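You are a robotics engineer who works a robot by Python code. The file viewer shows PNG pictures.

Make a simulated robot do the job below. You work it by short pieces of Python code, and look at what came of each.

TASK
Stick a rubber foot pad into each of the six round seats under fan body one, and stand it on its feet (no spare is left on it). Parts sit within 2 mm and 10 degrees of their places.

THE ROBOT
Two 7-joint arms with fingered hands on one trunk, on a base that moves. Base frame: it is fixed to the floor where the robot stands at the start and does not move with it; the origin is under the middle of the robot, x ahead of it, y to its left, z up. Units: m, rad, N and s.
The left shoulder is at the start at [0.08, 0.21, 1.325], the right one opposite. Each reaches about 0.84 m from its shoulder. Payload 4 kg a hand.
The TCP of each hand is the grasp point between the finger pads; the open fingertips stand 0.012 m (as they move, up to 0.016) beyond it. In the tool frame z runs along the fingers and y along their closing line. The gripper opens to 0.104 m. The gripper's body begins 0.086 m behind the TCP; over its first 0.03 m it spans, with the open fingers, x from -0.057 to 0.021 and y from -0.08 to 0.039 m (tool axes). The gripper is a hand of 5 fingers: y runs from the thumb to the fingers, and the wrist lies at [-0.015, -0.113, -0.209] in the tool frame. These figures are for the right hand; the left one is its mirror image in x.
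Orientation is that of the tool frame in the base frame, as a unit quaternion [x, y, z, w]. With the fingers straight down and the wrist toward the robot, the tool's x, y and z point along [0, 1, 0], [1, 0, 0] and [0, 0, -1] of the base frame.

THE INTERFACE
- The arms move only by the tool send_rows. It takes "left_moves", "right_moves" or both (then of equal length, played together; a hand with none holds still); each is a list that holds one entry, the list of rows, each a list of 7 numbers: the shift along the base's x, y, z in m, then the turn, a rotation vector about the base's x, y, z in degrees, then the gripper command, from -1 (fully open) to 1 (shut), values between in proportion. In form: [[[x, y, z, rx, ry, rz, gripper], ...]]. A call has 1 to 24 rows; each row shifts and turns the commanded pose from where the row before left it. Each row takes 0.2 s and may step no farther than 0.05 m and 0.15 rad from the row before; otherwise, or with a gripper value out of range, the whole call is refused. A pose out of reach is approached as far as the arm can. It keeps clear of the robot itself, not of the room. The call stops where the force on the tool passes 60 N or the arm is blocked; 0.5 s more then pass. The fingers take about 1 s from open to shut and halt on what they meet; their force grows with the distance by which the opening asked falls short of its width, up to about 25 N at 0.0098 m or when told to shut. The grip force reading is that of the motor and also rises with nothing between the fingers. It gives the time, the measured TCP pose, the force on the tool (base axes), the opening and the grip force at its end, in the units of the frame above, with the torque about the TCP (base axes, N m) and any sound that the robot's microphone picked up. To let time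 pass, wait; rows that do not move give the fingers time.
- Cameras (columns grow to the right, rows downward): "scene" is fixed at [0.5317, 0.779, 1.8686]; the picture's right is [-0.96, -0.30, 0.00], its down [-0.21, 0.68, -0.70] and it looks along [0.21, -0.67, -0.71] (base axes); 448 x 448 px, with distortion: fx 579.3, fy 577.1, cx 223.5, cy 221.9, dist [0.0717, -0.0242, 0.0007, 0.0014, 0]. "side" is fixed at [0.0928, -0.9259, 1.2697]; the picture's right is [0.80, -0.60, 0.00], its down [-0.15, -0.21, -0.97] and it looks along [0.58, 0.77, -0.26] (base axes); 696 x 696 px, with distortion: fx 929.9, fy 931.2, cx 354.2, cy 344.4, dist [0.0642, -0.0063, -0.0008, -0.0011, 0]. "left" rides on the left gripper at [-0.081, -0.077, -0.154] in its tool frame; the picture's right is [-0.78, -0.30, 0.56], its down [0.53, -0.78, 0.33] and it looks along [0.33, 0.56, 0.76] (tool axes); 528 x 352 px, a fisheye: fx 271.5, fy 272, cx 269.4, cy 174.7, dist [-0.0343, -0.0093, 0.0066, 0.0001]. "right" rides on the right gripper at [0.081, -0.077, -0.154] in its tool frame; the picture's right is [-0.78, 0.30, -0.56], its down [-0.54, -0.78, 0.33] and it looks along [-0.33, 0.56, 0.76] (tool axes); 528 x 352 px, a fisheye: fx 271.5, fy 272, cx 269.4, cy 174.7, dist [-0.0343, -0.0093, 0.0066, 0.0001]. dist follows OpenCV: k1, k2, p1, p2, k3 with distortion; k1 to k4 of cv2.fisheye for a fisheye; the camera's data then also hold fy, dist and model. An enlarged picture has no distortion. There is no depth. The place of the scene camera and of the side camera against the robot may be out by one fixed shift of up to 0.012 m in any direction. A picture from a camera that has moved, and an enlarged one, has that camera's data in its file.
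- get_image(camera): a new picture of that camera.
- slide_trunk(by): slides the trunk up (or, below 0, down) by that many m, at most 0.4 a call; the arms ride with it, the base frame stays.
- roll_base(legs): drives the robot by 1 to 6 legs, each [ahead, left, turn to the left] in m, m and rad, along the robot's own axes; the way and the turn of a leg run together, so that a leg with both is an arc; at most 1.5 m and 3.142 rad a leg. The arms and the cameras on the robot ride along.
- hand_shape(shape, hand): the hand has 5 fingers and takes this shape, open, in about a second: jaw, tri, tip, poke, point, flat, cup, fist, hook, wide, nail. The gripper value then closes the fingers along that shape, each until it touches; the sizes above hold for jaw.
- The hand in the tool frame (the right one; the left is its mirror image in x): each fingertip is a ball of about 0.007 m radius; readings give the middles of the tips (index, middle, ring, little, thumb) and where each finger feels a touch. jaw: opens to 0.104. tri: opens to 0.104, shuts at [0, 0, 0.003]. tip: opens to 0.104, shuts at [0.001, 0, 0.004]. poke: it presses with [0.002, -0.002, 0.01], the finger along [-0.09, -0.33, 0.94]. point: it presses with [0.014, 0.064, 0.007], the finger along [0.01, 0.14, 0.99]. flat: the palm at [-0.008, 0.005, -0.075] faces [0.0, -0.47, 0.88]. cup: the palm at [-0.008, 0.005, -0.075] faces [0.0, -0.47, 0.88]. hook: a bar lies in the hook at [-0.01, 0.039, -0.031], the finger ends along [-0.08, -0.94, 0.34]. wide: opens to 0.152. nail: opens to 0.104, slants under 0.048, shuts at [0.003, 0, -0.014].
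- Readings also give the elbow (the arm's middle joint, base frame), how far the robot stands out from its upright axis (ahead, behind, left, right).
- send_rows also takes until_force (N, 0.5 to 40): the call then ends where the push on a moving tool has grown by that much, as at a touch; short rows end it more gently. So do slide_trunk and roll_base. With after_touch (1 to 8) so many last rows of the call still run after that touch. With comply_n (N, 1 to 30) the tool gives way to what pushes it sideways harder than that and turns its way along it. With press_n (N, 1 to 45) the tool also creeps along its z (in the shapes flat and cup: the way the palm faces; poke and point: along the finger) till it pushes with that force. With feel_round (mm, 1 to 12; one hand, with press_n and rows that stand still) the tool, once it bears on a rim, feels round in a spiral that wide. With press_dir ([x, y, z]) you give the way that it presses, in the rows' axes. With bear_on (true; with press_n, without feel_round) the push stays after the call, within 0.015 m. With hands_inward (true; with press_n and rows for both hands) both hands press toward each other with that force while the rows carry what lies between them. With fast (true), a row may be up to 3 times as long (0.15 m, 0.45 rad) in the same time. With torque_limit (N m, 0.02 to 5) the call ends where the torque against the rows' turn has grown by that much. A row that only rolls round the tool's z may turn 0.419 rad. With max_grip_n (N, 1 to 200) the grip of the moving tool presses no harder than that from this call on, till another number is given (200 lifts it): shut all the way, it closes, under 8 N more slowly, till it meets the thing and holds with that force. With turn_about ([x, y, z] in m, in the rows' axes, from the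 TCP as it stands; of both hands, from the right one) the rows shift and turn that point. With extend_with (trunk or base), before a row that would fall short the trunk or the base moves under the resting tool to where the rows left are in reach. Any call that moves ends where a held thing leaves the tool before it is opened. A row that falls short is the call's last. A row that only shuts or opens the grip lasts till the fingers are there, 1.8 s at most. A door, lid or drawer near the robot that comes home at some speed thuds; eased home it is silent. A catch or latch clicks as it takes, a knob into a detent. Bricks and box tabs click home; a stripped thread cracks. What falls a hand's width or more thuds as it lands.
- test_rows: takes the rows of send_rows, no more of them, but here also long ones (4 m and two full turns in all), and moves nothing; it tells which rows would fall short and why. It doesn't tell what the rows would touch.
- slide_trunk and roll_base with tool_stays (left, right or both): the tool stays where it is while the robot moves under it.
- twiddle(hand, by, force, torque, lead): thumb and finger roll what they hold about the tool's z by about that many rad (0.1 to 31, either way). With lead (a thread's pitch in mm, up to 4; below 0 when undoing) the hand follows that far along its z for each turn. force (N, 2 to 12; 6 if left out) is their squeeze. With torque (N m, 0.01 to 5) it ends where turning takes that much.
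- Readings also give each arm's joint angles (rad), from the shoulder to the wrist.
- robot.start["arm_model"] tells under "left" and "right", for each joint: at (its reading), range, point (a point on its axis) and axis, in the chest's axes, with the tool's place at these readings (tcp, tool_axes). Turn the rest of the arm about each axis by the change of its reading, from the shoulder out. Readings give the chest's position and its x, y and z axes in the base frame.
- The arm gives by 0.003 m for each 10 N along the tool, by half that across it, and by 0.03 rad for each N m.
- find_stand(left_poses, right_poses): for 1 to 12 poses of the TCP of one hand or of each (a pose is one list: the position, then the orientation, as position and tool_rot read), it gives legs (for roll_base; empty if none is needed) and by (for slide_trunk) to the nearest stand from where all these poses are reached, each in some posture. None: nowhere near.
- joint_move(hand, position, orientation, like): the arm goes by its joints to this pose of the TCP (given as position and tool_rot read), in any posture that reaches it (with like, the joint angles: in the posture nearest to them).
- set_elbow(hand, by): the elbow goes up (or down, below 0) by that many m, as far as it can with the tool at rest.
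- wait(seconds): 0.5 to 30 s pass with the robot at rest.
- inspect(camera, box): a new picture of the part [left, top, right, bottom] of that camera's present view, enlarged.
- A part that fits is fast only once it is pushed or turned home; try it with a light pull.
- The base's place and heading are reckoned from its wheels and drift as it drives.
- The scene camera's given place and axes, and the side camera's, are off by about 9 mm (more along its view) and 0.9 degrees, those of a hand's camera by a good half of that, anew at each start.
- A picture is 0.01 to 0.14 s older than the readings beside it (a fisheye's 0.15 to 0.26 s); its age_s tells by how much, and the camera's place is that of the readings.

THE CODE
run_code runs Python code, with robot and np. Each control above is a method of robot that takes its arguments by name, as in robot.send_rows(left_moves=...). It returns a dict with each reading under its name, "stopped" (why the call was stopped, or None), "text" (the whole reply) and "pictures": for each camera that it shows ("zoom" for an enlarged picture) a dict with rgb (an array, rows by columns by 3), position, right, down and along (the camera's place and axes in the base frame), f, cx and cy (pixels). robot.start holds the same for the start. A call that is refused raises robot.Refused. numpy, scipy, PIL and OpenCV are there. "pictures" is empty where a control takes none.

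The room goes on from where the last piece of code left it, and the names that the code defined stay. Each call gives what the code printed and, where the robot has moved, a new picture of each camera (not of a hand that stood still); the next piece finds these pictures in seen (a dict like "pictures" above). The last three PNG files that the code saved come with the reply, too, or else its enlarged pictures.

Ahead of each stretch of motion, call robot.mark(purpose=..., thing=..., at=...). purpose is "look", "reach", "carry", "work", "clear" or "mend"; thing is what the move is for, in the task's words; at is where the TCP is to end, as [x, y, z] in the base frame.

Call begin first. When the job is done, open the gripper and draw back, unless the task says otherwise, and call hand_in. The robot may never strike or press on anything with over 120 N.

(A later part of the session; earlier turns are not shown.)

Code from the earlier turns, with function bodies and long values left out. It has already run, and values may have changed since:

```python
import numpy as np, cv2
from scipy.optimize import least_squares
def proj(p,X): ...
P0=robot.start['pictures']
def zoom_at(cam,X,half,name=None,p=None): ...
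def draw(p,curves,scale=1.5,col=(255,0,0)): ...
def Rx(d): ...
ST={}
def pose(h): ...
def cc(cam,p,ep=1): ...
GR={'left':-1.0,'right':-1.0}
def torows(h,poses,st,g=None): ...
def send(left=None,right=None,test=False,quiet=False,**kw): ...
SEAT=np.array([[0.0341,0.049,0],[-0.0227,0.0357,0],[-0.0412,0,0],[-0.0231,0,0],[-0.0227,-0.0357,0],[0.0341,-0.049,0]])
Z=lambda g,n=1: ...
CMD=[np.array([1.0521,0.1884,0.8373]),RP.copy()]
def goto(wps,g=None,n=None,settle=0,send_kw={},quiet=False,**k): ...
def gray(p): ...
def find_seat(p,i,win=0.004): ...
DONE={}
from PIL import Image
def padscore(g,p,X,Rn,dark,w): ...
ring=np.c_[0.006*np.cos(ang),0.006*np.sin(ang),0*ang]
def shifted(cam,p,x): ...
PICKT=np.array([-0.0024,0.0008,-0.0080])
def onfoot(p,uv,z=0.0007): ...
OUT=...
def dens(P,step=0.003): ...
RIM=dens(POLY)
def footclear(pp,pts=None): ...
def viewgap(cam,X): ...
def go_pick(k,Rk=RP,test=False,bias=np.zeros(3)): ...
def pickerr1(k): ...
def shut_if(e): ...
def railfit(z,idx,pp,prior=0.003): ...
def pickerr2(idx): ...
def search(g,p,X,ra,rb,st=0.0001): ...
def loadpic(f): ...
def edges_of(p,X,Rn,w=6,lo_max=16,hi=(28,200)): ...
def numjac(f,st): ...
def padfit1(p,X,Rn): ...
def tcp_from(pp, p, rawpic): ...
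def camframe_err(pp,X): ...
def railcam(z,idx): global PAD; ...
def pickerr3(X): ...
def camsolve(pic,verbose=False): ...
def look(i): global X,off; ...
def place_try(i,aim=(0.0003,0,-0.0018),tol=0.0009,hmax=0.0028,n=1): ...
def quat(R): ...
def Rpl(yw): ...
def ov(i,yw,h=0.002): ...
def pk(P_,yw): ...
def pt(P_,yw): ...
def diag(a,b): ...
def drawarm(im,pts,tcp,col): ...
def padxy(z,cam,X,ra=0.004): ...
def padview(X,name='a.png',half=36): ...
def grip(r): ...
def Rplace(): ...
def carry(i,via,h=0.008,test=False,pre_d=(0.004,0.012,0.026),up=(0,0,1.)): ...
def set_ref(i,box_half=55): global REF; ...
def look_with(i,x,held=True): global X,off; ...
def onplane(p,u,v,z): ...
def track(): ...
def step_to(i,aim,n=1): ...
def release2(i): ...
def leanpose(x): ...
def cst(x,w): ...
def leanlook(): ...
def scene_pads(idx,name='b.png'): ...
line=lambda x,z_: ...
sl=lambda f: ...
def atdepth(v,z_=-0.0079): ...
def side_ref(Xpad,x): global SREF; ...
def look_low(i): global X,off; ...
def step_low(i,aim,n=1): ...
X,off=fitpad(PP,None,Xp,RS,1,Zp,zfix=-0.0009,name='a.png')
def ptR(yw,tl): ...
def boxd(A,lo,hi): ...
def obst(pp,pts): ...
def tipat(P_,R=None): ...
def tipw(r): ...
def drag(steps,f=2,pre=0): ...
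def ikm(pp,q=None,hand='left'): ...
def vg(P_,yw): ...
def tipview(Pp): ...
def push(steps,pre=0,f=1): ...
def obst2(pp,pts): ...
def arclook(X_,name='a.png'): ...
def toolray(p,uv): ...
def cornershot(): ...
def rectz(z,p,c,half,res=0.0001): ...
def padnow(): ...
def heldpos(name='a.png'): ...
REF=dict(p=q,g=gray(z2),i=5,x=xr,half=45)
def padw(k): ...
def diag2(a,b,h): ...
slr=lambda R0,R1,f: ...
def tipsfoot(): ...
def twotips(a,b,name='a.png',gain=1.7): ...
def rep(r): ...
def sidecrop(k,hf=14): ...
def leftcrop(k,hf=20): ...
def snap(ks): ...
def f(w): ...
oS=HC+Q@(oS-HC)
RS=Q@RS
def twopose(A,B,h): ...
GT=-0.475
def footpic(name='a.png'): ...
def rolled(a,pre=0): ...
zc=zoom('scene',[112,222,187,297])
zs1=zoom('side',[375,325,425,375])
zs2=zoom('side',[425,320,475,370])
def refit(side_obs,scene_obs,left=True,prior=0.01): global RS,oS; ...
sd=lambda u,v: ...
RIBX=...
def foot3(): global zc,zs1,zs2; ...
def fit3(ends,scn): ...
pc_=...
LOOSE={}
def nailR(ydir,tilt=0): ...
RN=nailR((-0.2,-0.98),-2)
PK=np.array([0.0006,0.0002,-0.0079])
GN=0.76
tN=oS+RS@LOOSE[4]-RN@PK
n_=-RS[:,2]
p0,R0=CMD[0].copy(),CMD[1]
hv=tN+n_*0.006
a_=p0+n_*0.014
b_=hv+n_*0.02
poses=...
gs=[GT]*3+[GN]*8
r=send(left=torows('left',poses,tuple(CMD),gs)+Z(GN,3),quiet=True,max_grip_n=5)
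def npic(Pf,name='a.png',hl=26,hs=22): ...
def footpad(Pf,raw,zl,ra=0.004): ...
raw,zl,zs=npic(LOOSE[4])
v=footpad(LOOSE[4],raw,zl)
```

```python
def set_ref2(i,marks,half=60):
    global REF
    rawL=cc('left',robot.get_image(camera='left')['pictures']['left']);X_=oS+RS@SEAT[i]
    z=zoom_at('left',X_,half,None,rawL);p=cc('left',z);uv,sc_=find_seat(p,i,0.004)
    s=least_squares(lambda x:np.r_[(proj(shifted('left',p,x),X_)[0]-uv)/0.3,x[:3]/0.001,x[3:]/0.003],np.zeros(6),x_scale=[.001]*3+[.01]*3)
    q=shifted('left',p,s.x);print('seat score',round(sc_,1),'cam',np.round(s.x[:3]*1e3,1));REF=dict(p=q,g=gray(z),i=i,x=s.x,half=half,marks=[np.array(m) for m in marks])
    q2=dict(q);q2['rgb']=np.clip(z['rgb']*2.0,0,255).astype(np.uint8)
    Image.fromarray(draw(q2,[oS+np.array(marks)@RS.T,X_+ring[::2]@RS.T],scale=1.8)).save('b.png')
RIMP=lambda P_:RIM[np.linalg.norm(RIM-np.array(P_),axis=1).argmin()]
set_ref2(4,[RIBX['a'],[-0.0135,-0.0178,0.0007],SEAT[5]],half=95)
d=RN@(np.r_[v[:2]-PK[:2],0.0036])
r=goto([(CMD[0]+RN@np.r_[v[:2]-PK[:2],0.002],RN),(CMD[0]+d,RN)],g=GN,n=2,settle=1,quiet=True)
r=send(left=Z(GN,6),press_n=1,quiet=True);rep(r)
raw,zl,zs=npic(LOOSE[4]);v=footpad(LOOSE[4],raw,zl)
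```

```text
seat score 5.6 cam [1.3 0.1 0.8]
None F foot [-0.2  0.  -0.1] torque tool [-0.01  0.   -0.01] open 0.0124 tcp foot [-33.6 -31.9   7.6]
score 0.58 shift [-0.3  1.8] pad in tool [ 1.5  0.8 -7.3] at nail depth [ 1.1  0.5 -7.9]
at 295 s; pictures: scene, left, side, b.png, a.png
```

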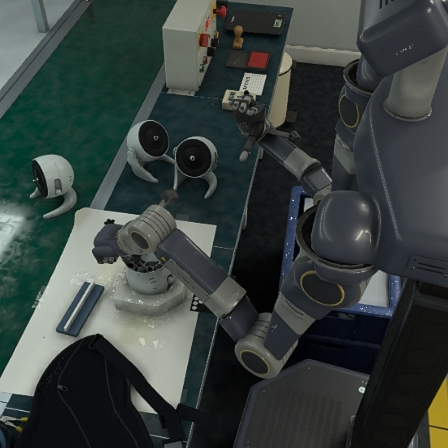

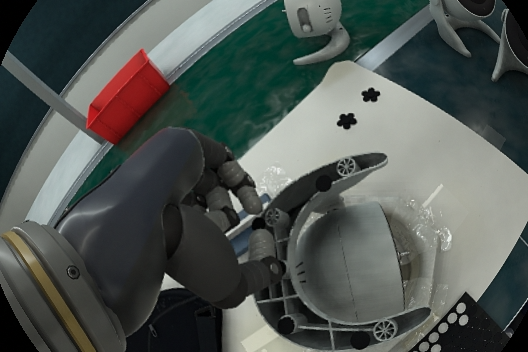

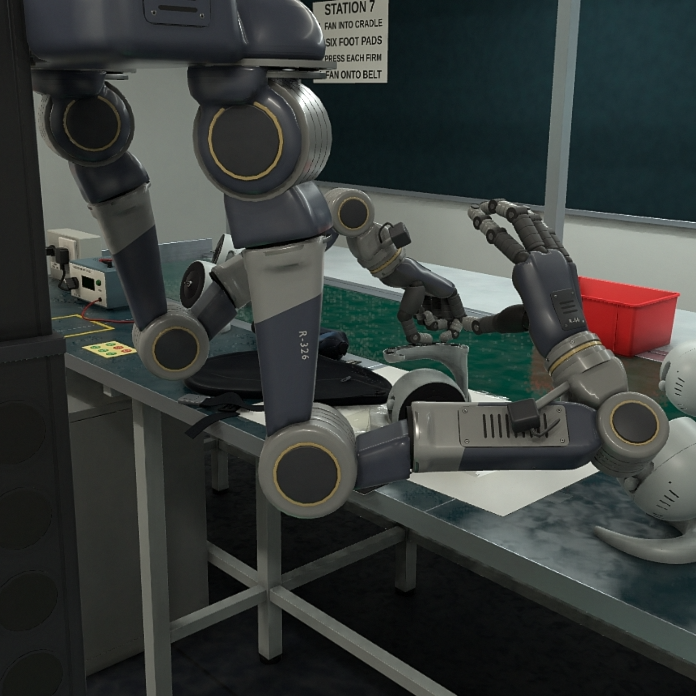

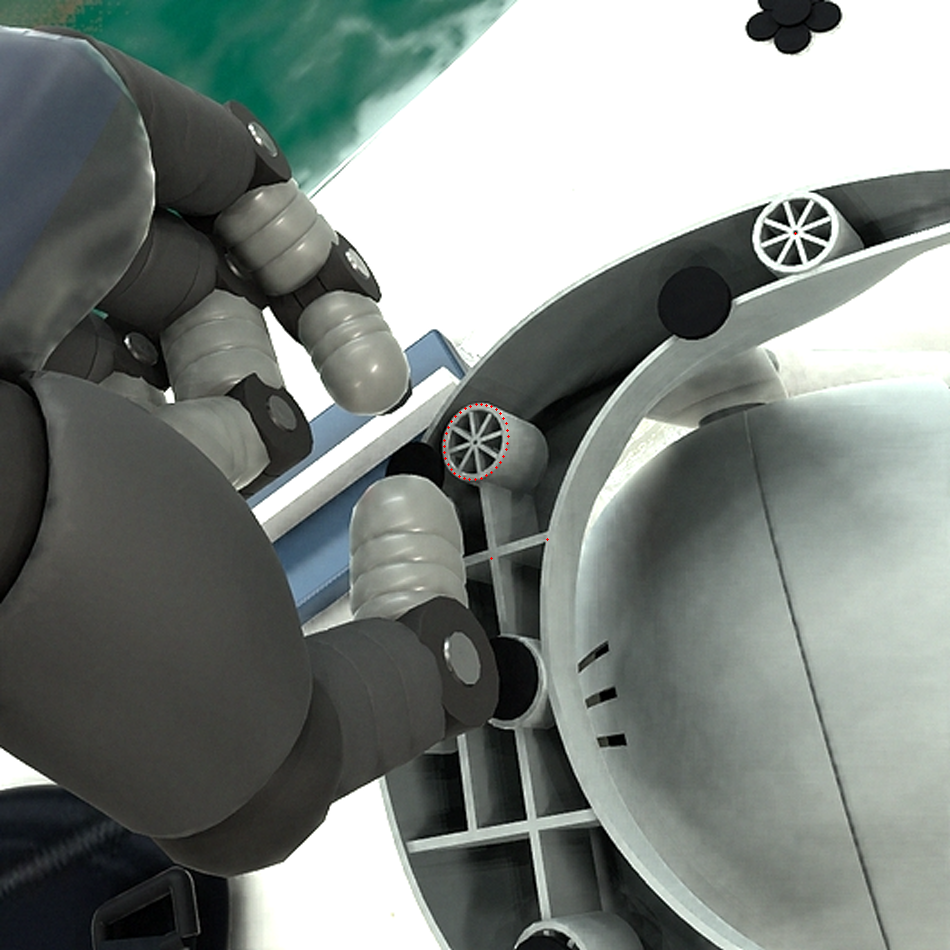

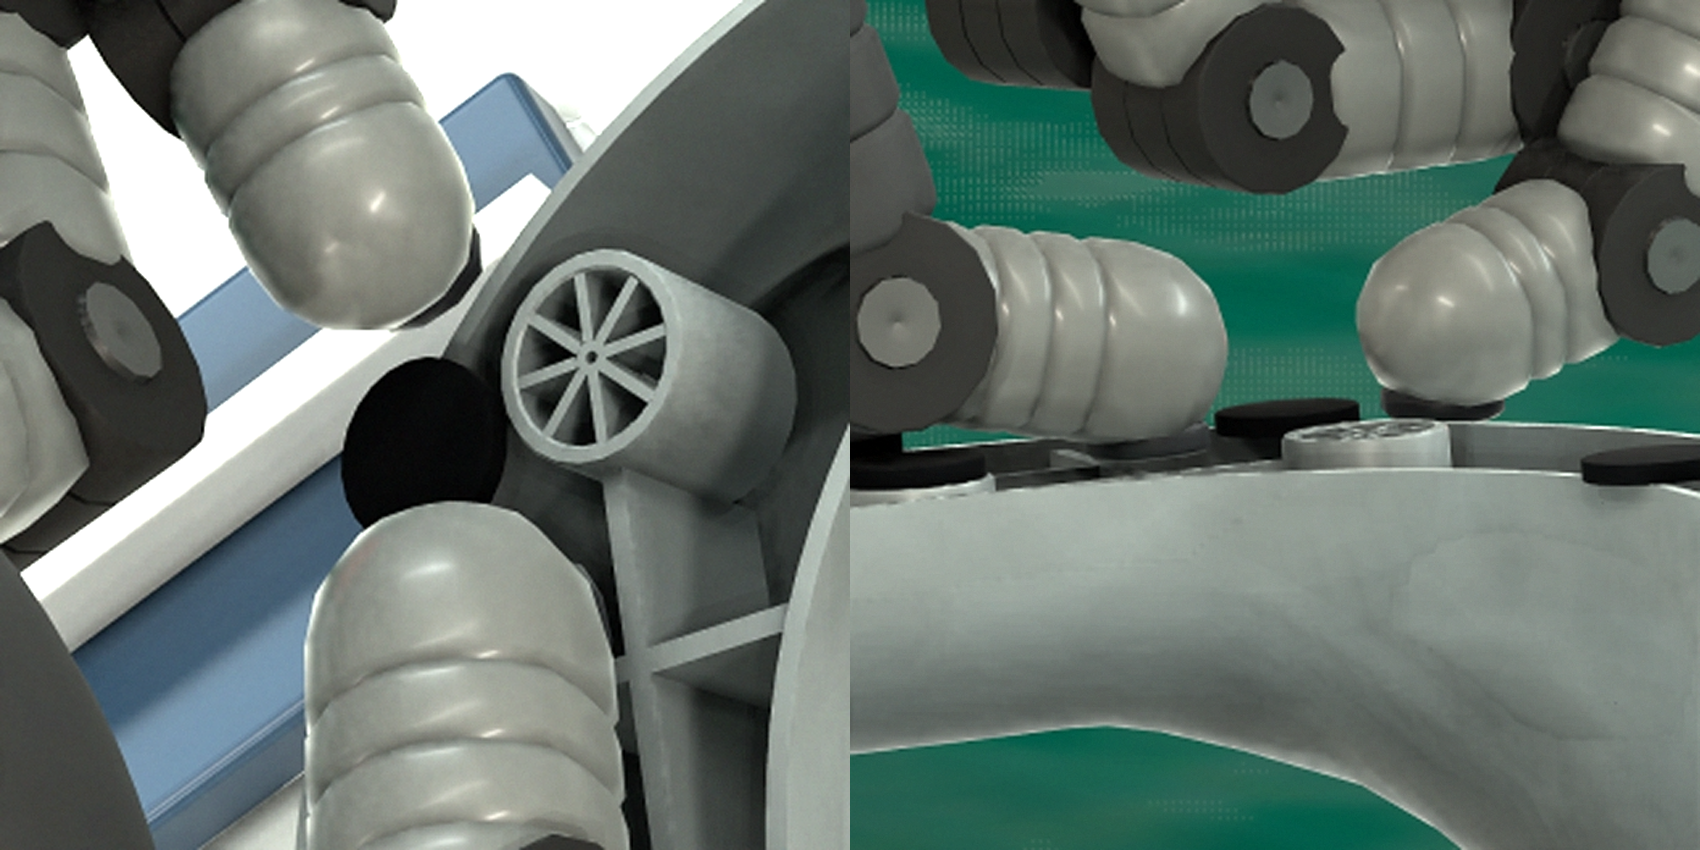

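```python
def trow(dt,g): d=CMD[1]@np.array(dt);return [[float(d[0]),float(d[1]),float(d[2]),0,0,0,g]]
r=send(left=trow((0.0009,0.0003,0),GN)+Z(GN,3),press_n=1,quiet=True);rep(r)
raw,zl,zs=npic(LOOSE[4]);v=footpad(LOOSE[4],raw,zl)
```

```text
None F foot [ 0.2  0.2 -0.9] torque tool [ 0.06  0.01 -0.  ] open 0.0119 tcp foot [-35.2 -32.1   8. ]
  touch foot [-29.1 -19.1   1.4]
score 0.55 shift [-1.  0.] pad in tool [ 0.9  0.5 -7.4] at nail depth [ 0.7  0.2 -7.9]
at 296 s; pictures: scene, side, a.png
```

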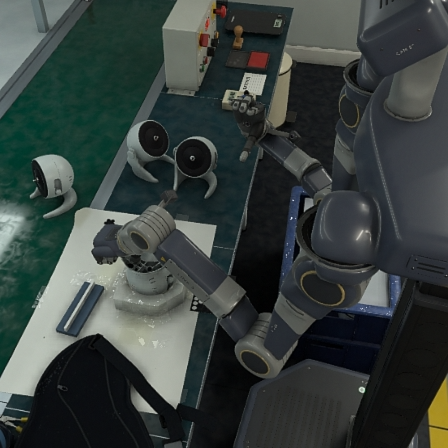

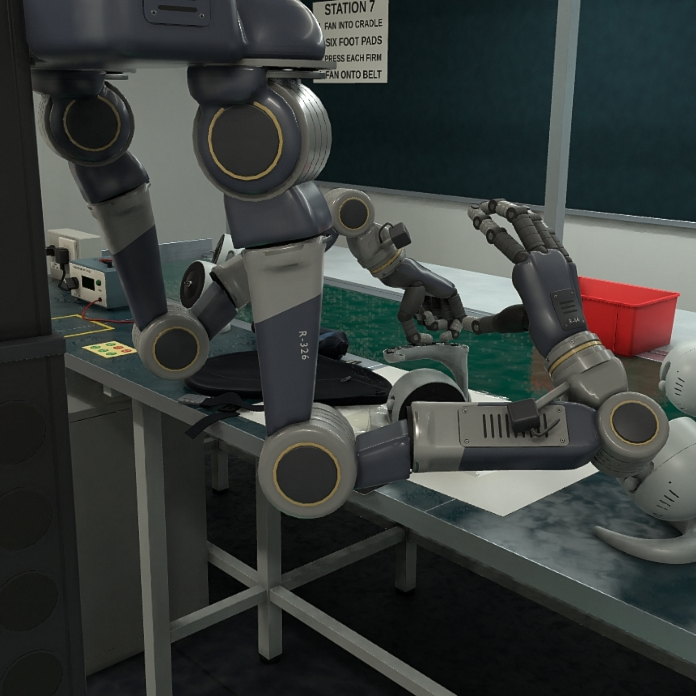

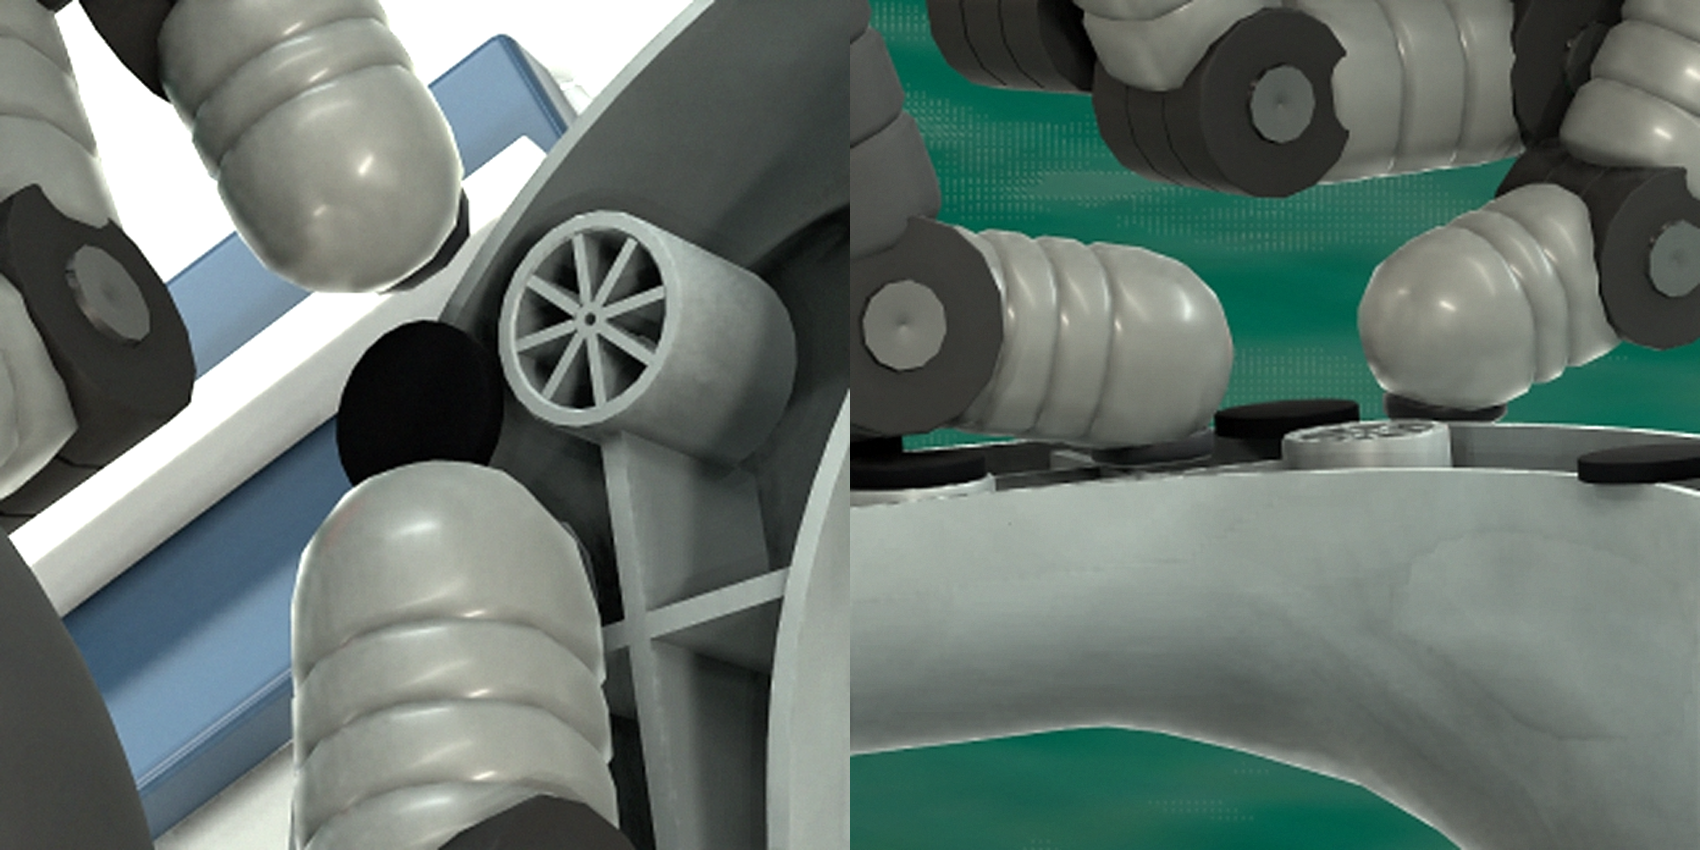

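```python
r=send(left=Z(0.91,3),max_grip_n=5,press_n=1,quiet=True);rep(r);grip(r)
raw,zl,zs=npic(LOOSE[4]);h1=heldpos(None)
```

```text
None F foot [-0.5  0.1 -0.5] torque tool [-0.   -0.01  0.01] open 0.0071 tcp foot [-35.5 -31.7   7.8]
  touch foot [-31.  -37.4  -0.6]
  touch foot [-31.6 -25.6  -1.9]
None 0.0071 5.1 [[-0.0056, 0.005, -0.0082], None, None, None, [-0.0027, -0.0064, -0.0099]] [0.0, 0.2, 0.6] [-0.004, 0.0093, -0.014] [-0.0034, -0.0108, -0.0161] [0.9664 0.0535 0.9081]
held pad score 0.29 tool xy mm [-2.    0.32]
at 297 s; pictures: scene, left, side, a.png
```

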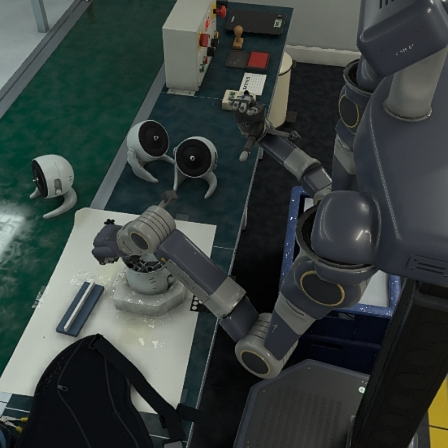

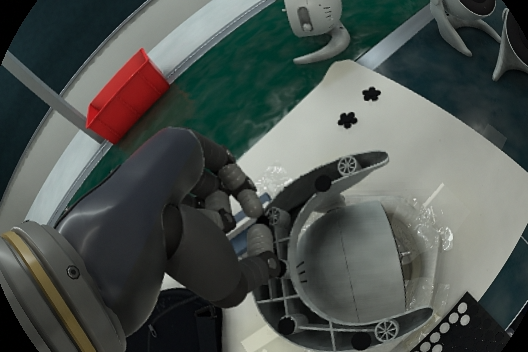

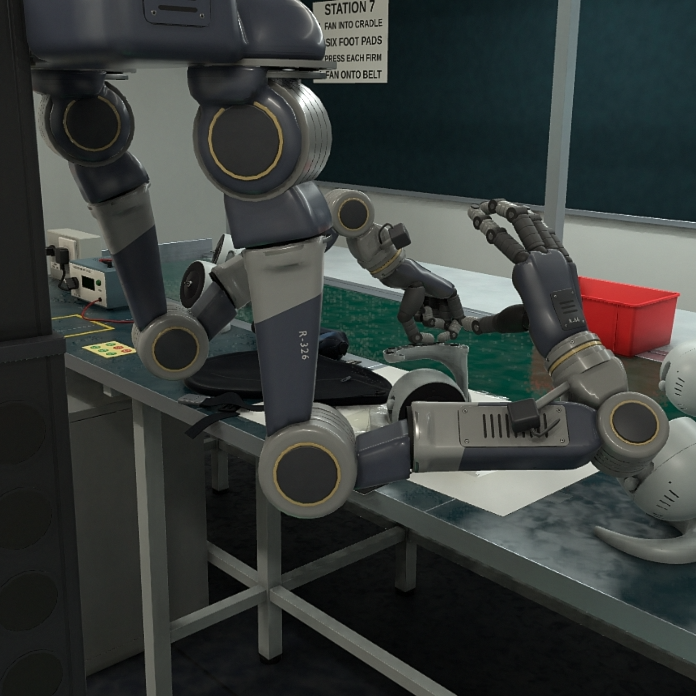

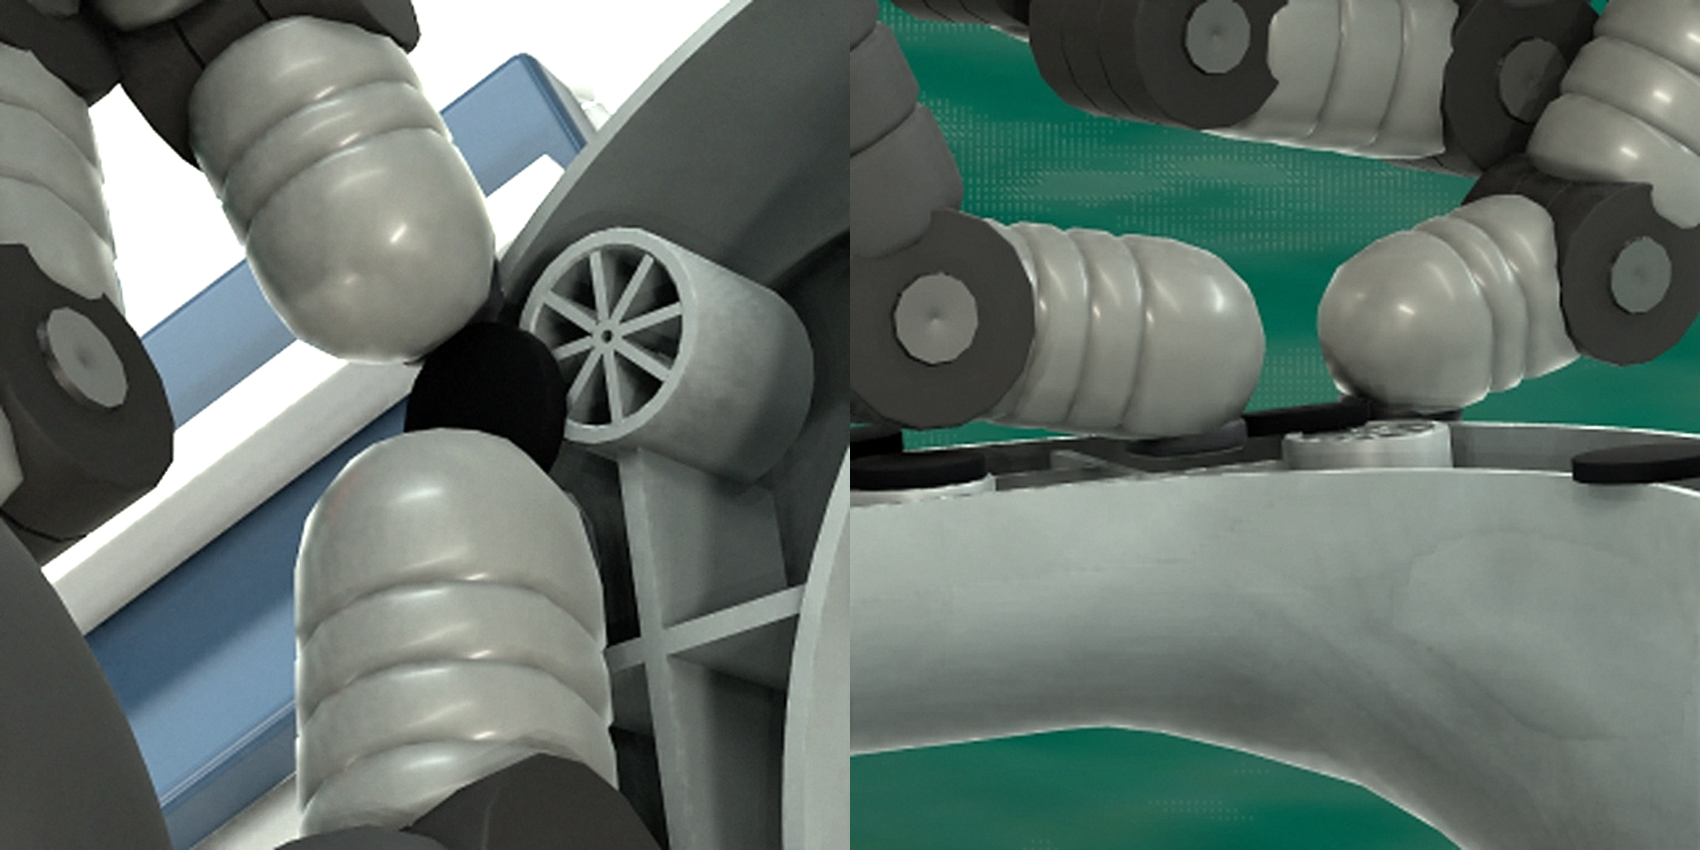

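```python
PADT=np.array([-0.0028,-0.0002,-0.0085]);CMD[0]=pose('left')[0];n_=-RS[:,2]
x=track();SAMP=[];look_with(4,x);print(off)
robot.mark(purpose='carry',thing='rubber foot pad',at=[float(a) for a in CMD[0]+RS@(np.array([0,0,-0.002])-off)])
d=np.array([0.0002,0,-0.0030])-off
poses=[(CMD[0]+n_*0.001,RN),(CMD[0]+n_*0.0028,RN),(CMD[0]+RS@np.array([d[0]*0.5,d[1]*0.5,min(d[2],-0.003)]),RN),(CMD[0]+RS@d,RN)]
r=send(left=Z(1,1)+torows('left',poses,tuple(CMD),1)+Z(1,3),quiet=True,max_grip_n=5);CMD[0],CMD[1]=poses[-1];grip(r)
SAMP=[];x=track();look_with(4,x)
```

```text
mark 0.79 [1.2 1.2]; mark 0.99 [0.48 1.2 ]; mark 0.98 [-0.12  1.44]; cam [ 0.2 -0.3  1.3] [-0.3  0.1  0.3 -0.2]
pad rel. seat 4 mm (foot axes) [-8.43  2.32 -0.51] tilt 5.3 score 1.21
[-0.0084  0.0023 -0.0005]
None 0.0066 4.7 [[-0.0033, 0.0052, -0.0076], None, None, None, [-0.0029, -0.0065, -0.0084]] [0.7, 0.3, 0.5] [-0.004, 0.0093, -0.014] [-0.0034, -0.0108, -0.0161] [0.9641 0.0454 0.9112]
mark 0.29 [ 2.04 -0.36]; mark 0.92 [0.36 1.2 ]; mark 0.98 [-0.48  1.08]; cam [-0.  -0.5  1.3] [-0.8 -0.2  0.7  0.1]
pad rel. seat 4 mm (foot axes) [ 0.51  0.4  -2.17] tilt 5.4 score 1.23
at 299 s; pictures: scene, left, side, a.png
```

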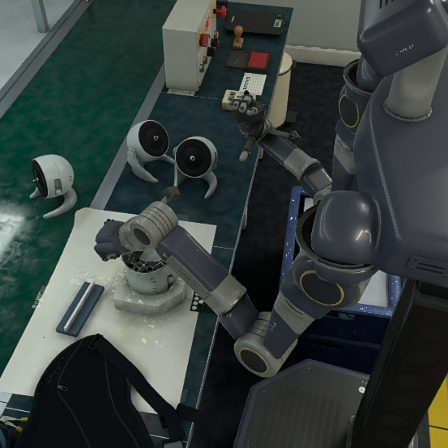

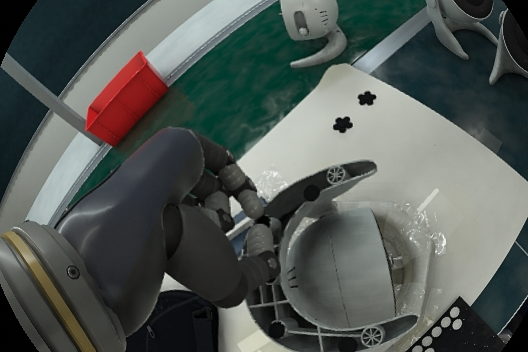

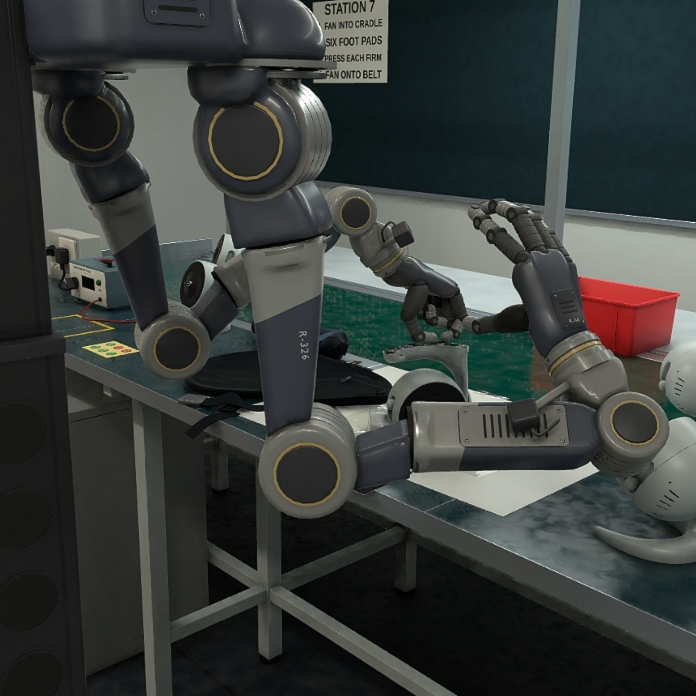

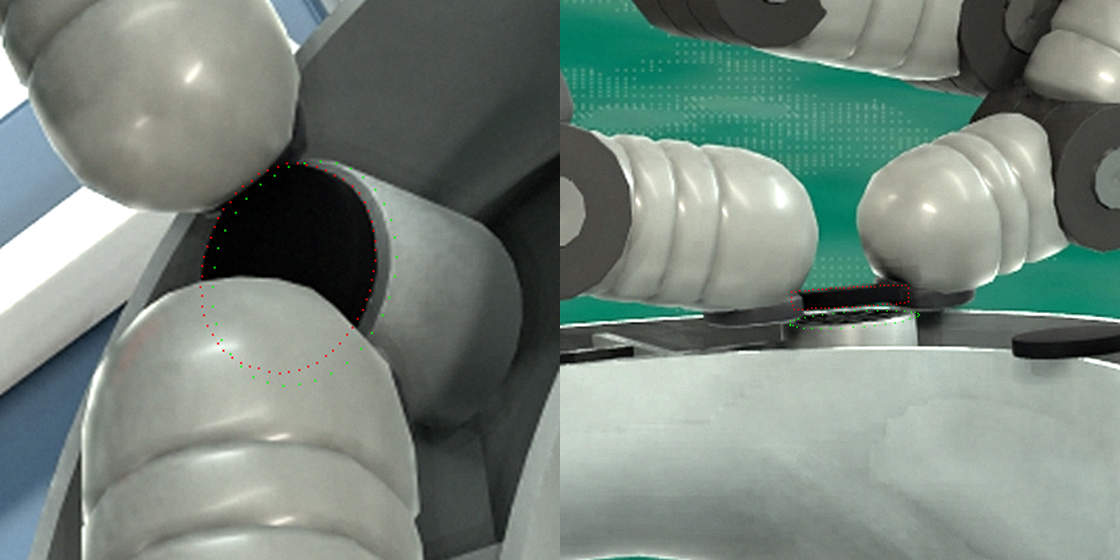

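```python
r=send(left=Z(0.68,3),quiet=True);look_with(4,track(),held=False)
```

```text
mark 0.5 [-4.8  -2.76]; mark 0.9 [0.6  1.08]; mark 0.98 [-0.24  1.08]; cam [-0.1 -0.3  1.4] [-0.7 -0.1  0.7 -0. ]
pad rel. seat 4 mm (foot axes) [ 0.14  0.78 -1.01] tilt 0.5 score 1.76
at 301 s; pictures: scene, left, side, b.png
```

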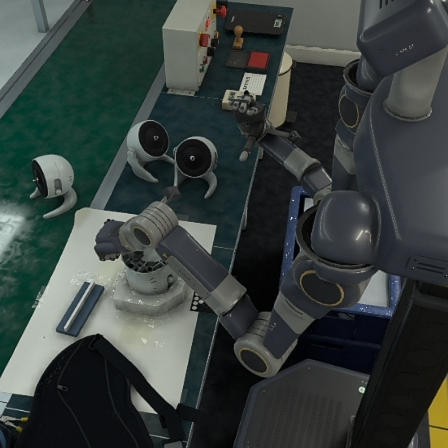

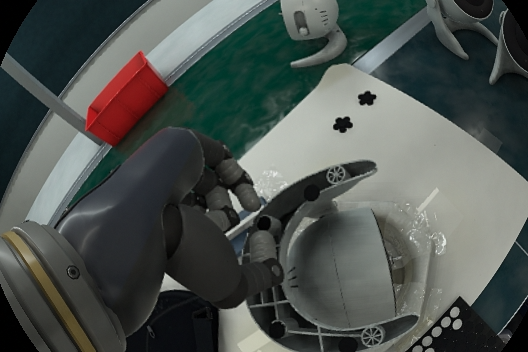

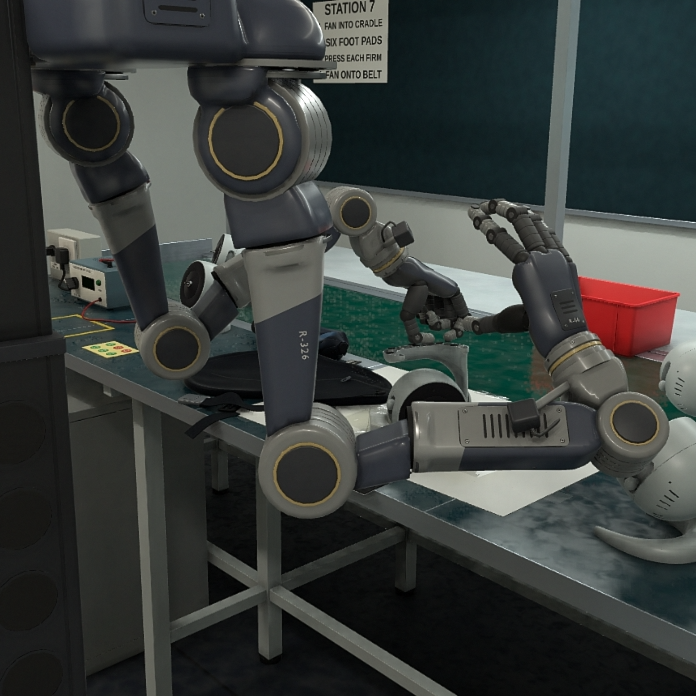

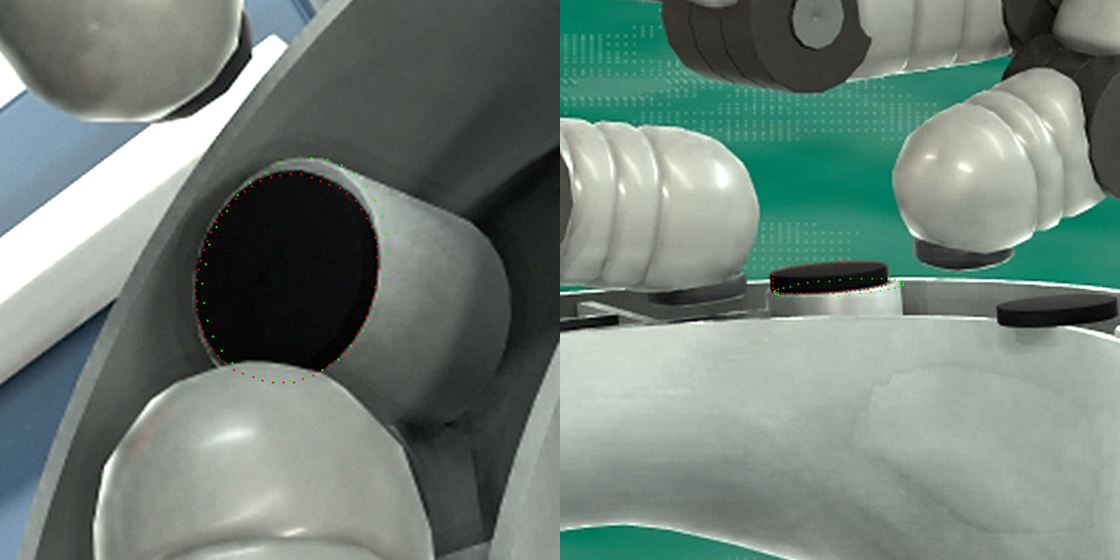

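```python
DONE[4]=np.array([0.00014,0.00078,-0.001])
def tack(i,f,n=8,R=None):
    n_=-RS[:,2];p0=CMD[0].copy();R=CMD[1] if R is None else R
    robot.mark(purpose='work',thing='rubber foot pad in seat %d'%i,at=[float(a) for a in p0+n_*0.001])
    poses=[(p0+n_*0.002,R),(p0+n_*0.0042,R),(p0+n_*0.0042,R),(p0+n_*0.0042,R),(p0+n_*0.002,R)]
    r=send(left=torows('left',poses,tuple(CMD),[GR['left'],GR['left'],1,1,1]),quiet=True,max_grip_n=5);CMD[0],CMD[1]=poses[-1]
    r=send(left=Z(1,n),press_n=f,quiet=True);rep(r);CMD[0]=pose('left')[0];return r
r=tack(4,3.5);raw,zl,zs=npic(SEAT[4],hs=30)
```

```text
None F foot [-0.1 -0.2 -2.5] torque tool [-0.02 -0.03 -0.02] open 0.0001 tcp foot [-26.4 -32.7   5.6]
at 305 s; pictures: scene, left, side, a.png
```

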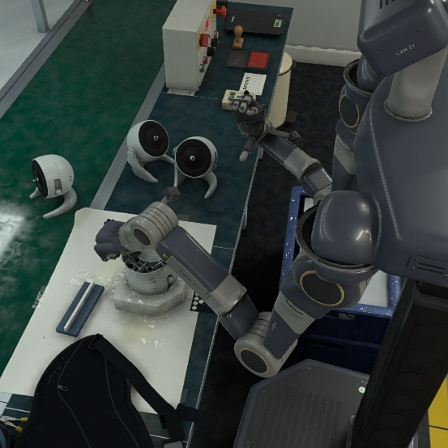

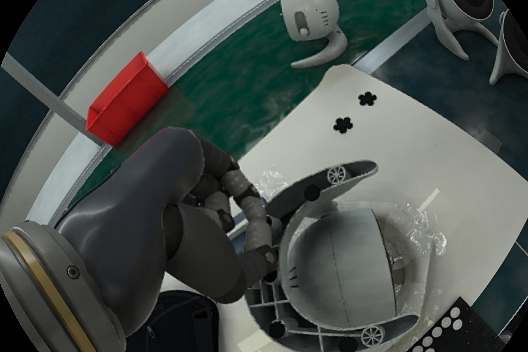

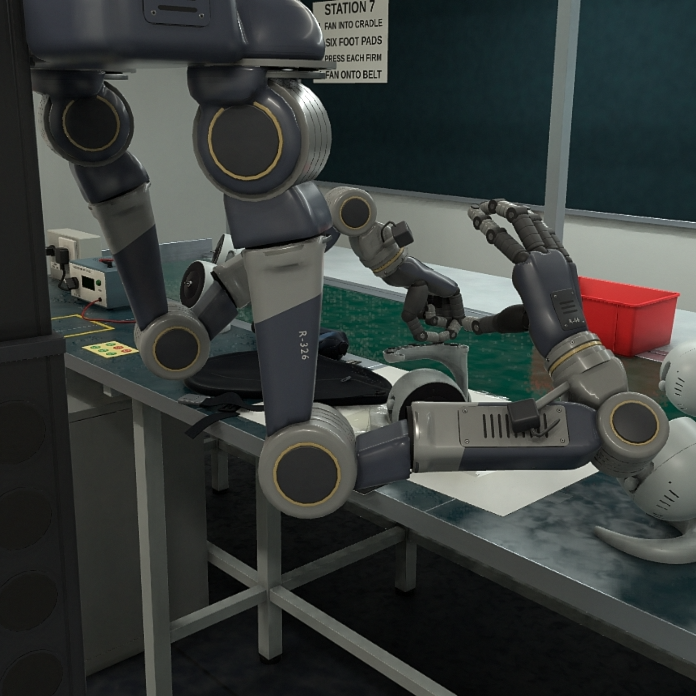

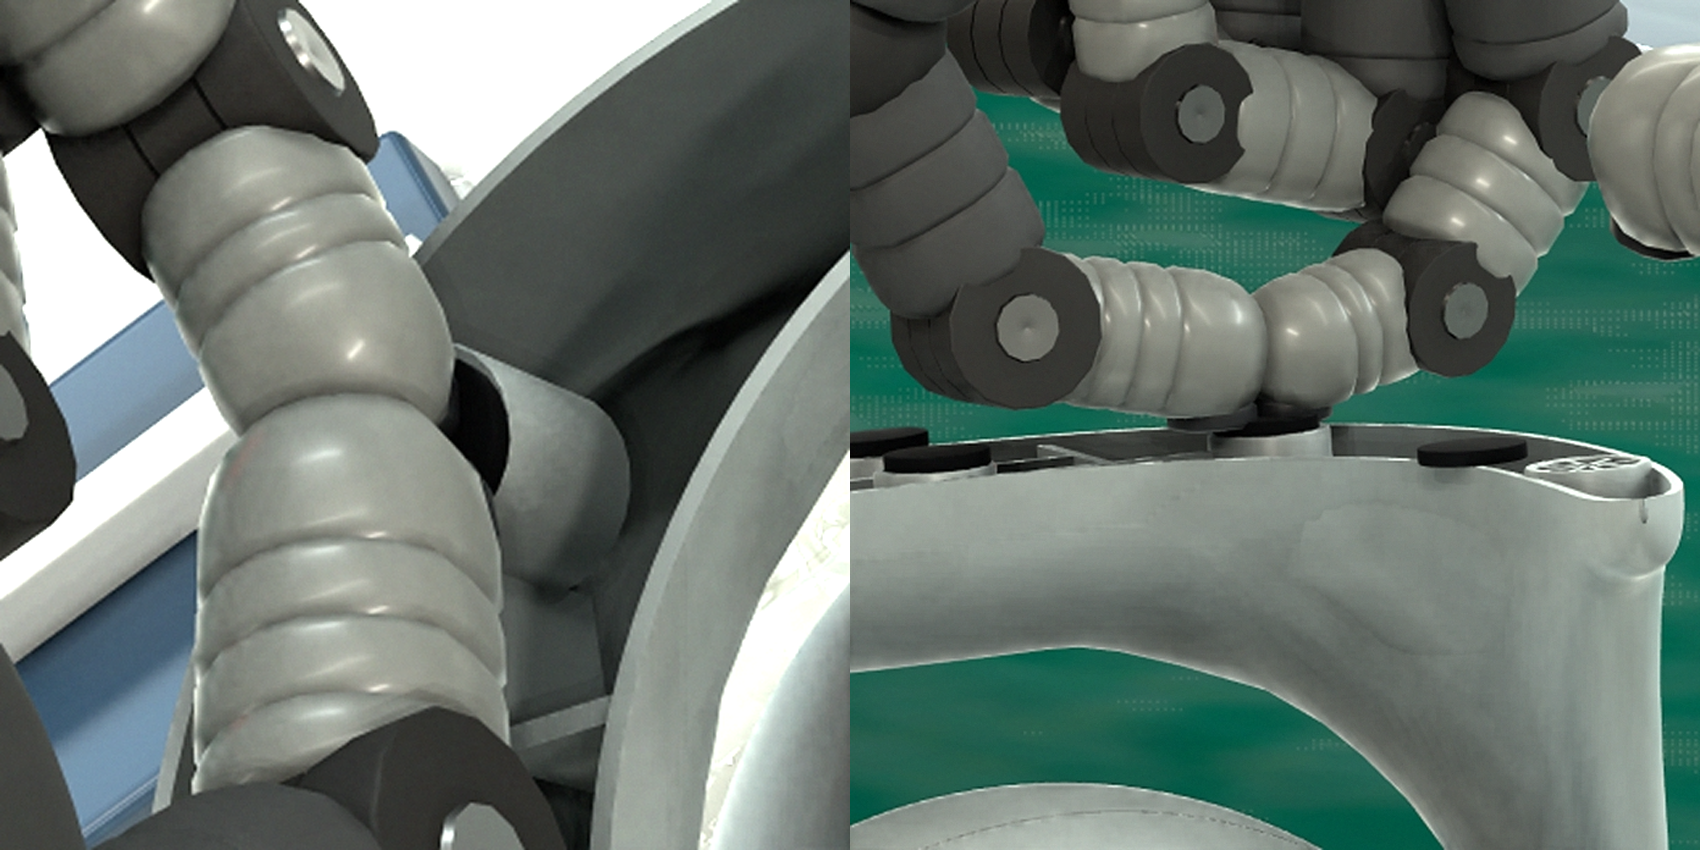

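```python
def locate(k,i):
    raw=cc('left',robot.get_image(camera='left')['pictures']['left']);z=zoom_at('left',oS+RS@(LOOSE[k]+SEAT[i])/2,36,None,raw);p=cc('left',z)
    uv,sc_=find_seat(p,i,0.004);X_=oS+RS@SEAT[i]
    s=least_squares(lambda x:np.r_[(proj(shifted('left',p,x),X_)[0]-uv)/0.3,x[:3]/0.001,x[3:]/0.003],np.zeros(6),x_scale=[.001]*3+[.01]*3);p=shifted('left',p,s.x)
    g=cv2.GaussianBlur(z['rgb'].astype(np.float32).max(2),(0,0),0.8);Pf=LOOSE[k]
    f=lambda a,b,w:padscore(g,p,oS+RS@(Pf+[a,b,0]),RS,20,w)
    b=max((f(a,c,3),a,c) for a in np.arange(-.008,.004,.0005) for c in np.arange(-.004,.005,.0005))
    b=max((f(a+b[1],c+b[2],1.2),a+b[1],c+b[2]) for a in np.arange(-.0005,.00051,.0001) for c in np.arange(-.0005,.00051,.0001))
    LOOSE[k]=Pf+[b[1],b[2],0];print(k,'seat',round(sc_,1),'score',round(float(b[0]),2),np.round(LOOSE[k]*1e3,1))
locate(5,5);locate(0,0)
RN5=nailR((-0.22,-0.975),-1.5);PK=np.array([0.0006,0.0002,-0.0079])
tN=oS+RS@LOOSE[5]-RN5@PK;n_=-RS[:,2];p0,R0=CMD[0].copy(),CMD[1];hv=tN+n_*0.005
poses=[(p0+n_*0.002,R0),(p0+n_*0.006,R0)]+[((p0+n_*0.008)*(1-f)+(hv+n_*0.005)*f,slr(R0,RN5,f)) for f in(0.25,0.65,0.95)]+[(hv,RN5)]
robot.mark(purpose='mend',thing='rubber foot pad (slid off seat 5)',at=[float(a) for a in tN])
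r=send(left=torows('left',poses,tuple(CMD),[1,1,GN,GN,GN,GN])+Z(GN,3),quiet=True,max_grip_n=5);CMD[0],CMD[1]=poses[-1];rep(r)
raw,zl,zs=npic(LOOSE[5]);v=footpad(LOOSE[5],raw,zl)
```

```text
5 seat 11.2 score 0.64 [ 15.6 -43.8   0. ]
0 seat 10.5 score 0.77 [19.9 51.9  0. ]
None F foot [-0.2 -0.  -0.2] torque tool [0.01 0.01 0.02] open 0.0125 tcp foot [ 17.3 -44.6   6.2]
score 0.46 shift [0.8 0.2] pad in tool [ 3.6 -2.  -7.5] at nail depth [ 3.4 -2.2 -7.9]
at 307 s; pictures: scene, left, side, a.png
```

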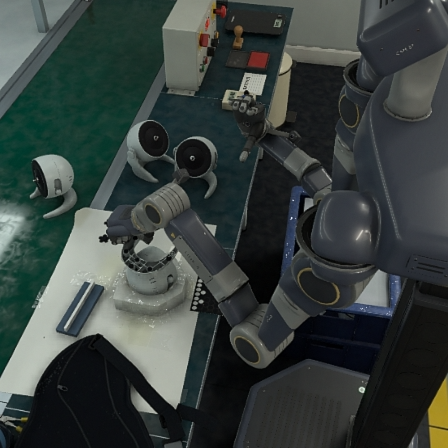

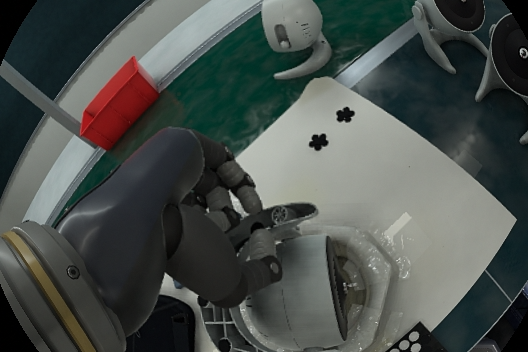

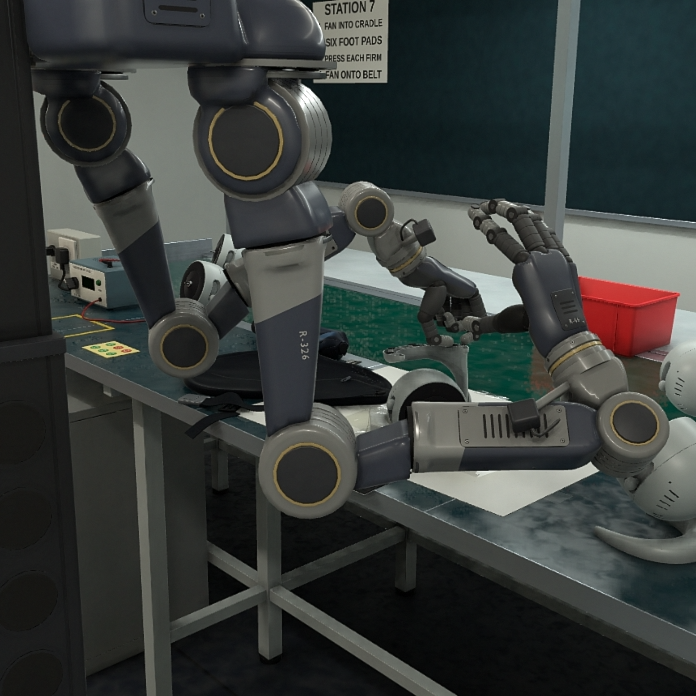

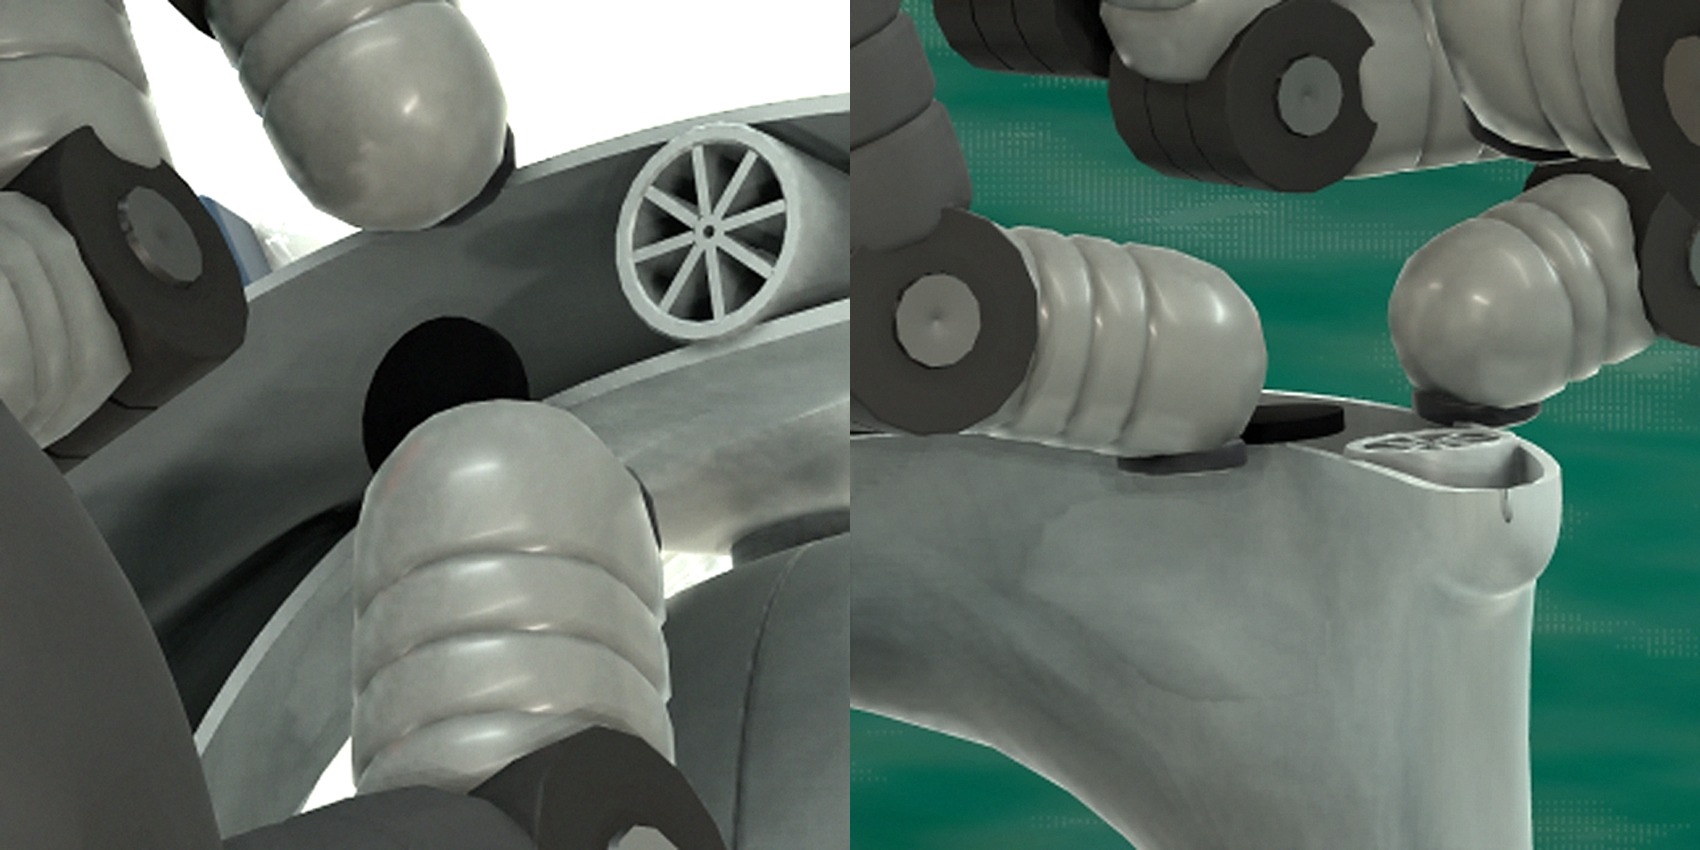

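```python
tipF=np.array([0.0604,-0.0445,0.0007])
set_ref2(5,[tipF+[-0.001,0,0],tipF+[-0.0025,-0.0005,0]],half=50)
va=atdepth(v);r=goto([(CMD[0]+RN5@np.r_[va[:2]-[0.0007,0.0002],-0.0002],RN5)],g=GN,n=2,settle=3,quiet=True);rep(r)
raw,zl,zs=npic(LOOSE[5]);v=footpad(LOOSE[5],raw,zl)
```

```text
seat score 7.1 cam [0.2 0.8 0.3]
None F foot [-0.1 -0.1 -0. ] torque tool [-0.   -0.01 -0.  ] open 0.0127 tcp foot [ 15.1 -39.9   6.3]
score 0.73 shift [-2.3  0.9] pad in tool [ 0.8  1.7 -6.1] at nail depth [-0.1  0.8 -7.9]
at 308 s; pictures: scene, left, side, b.png, a.png
```

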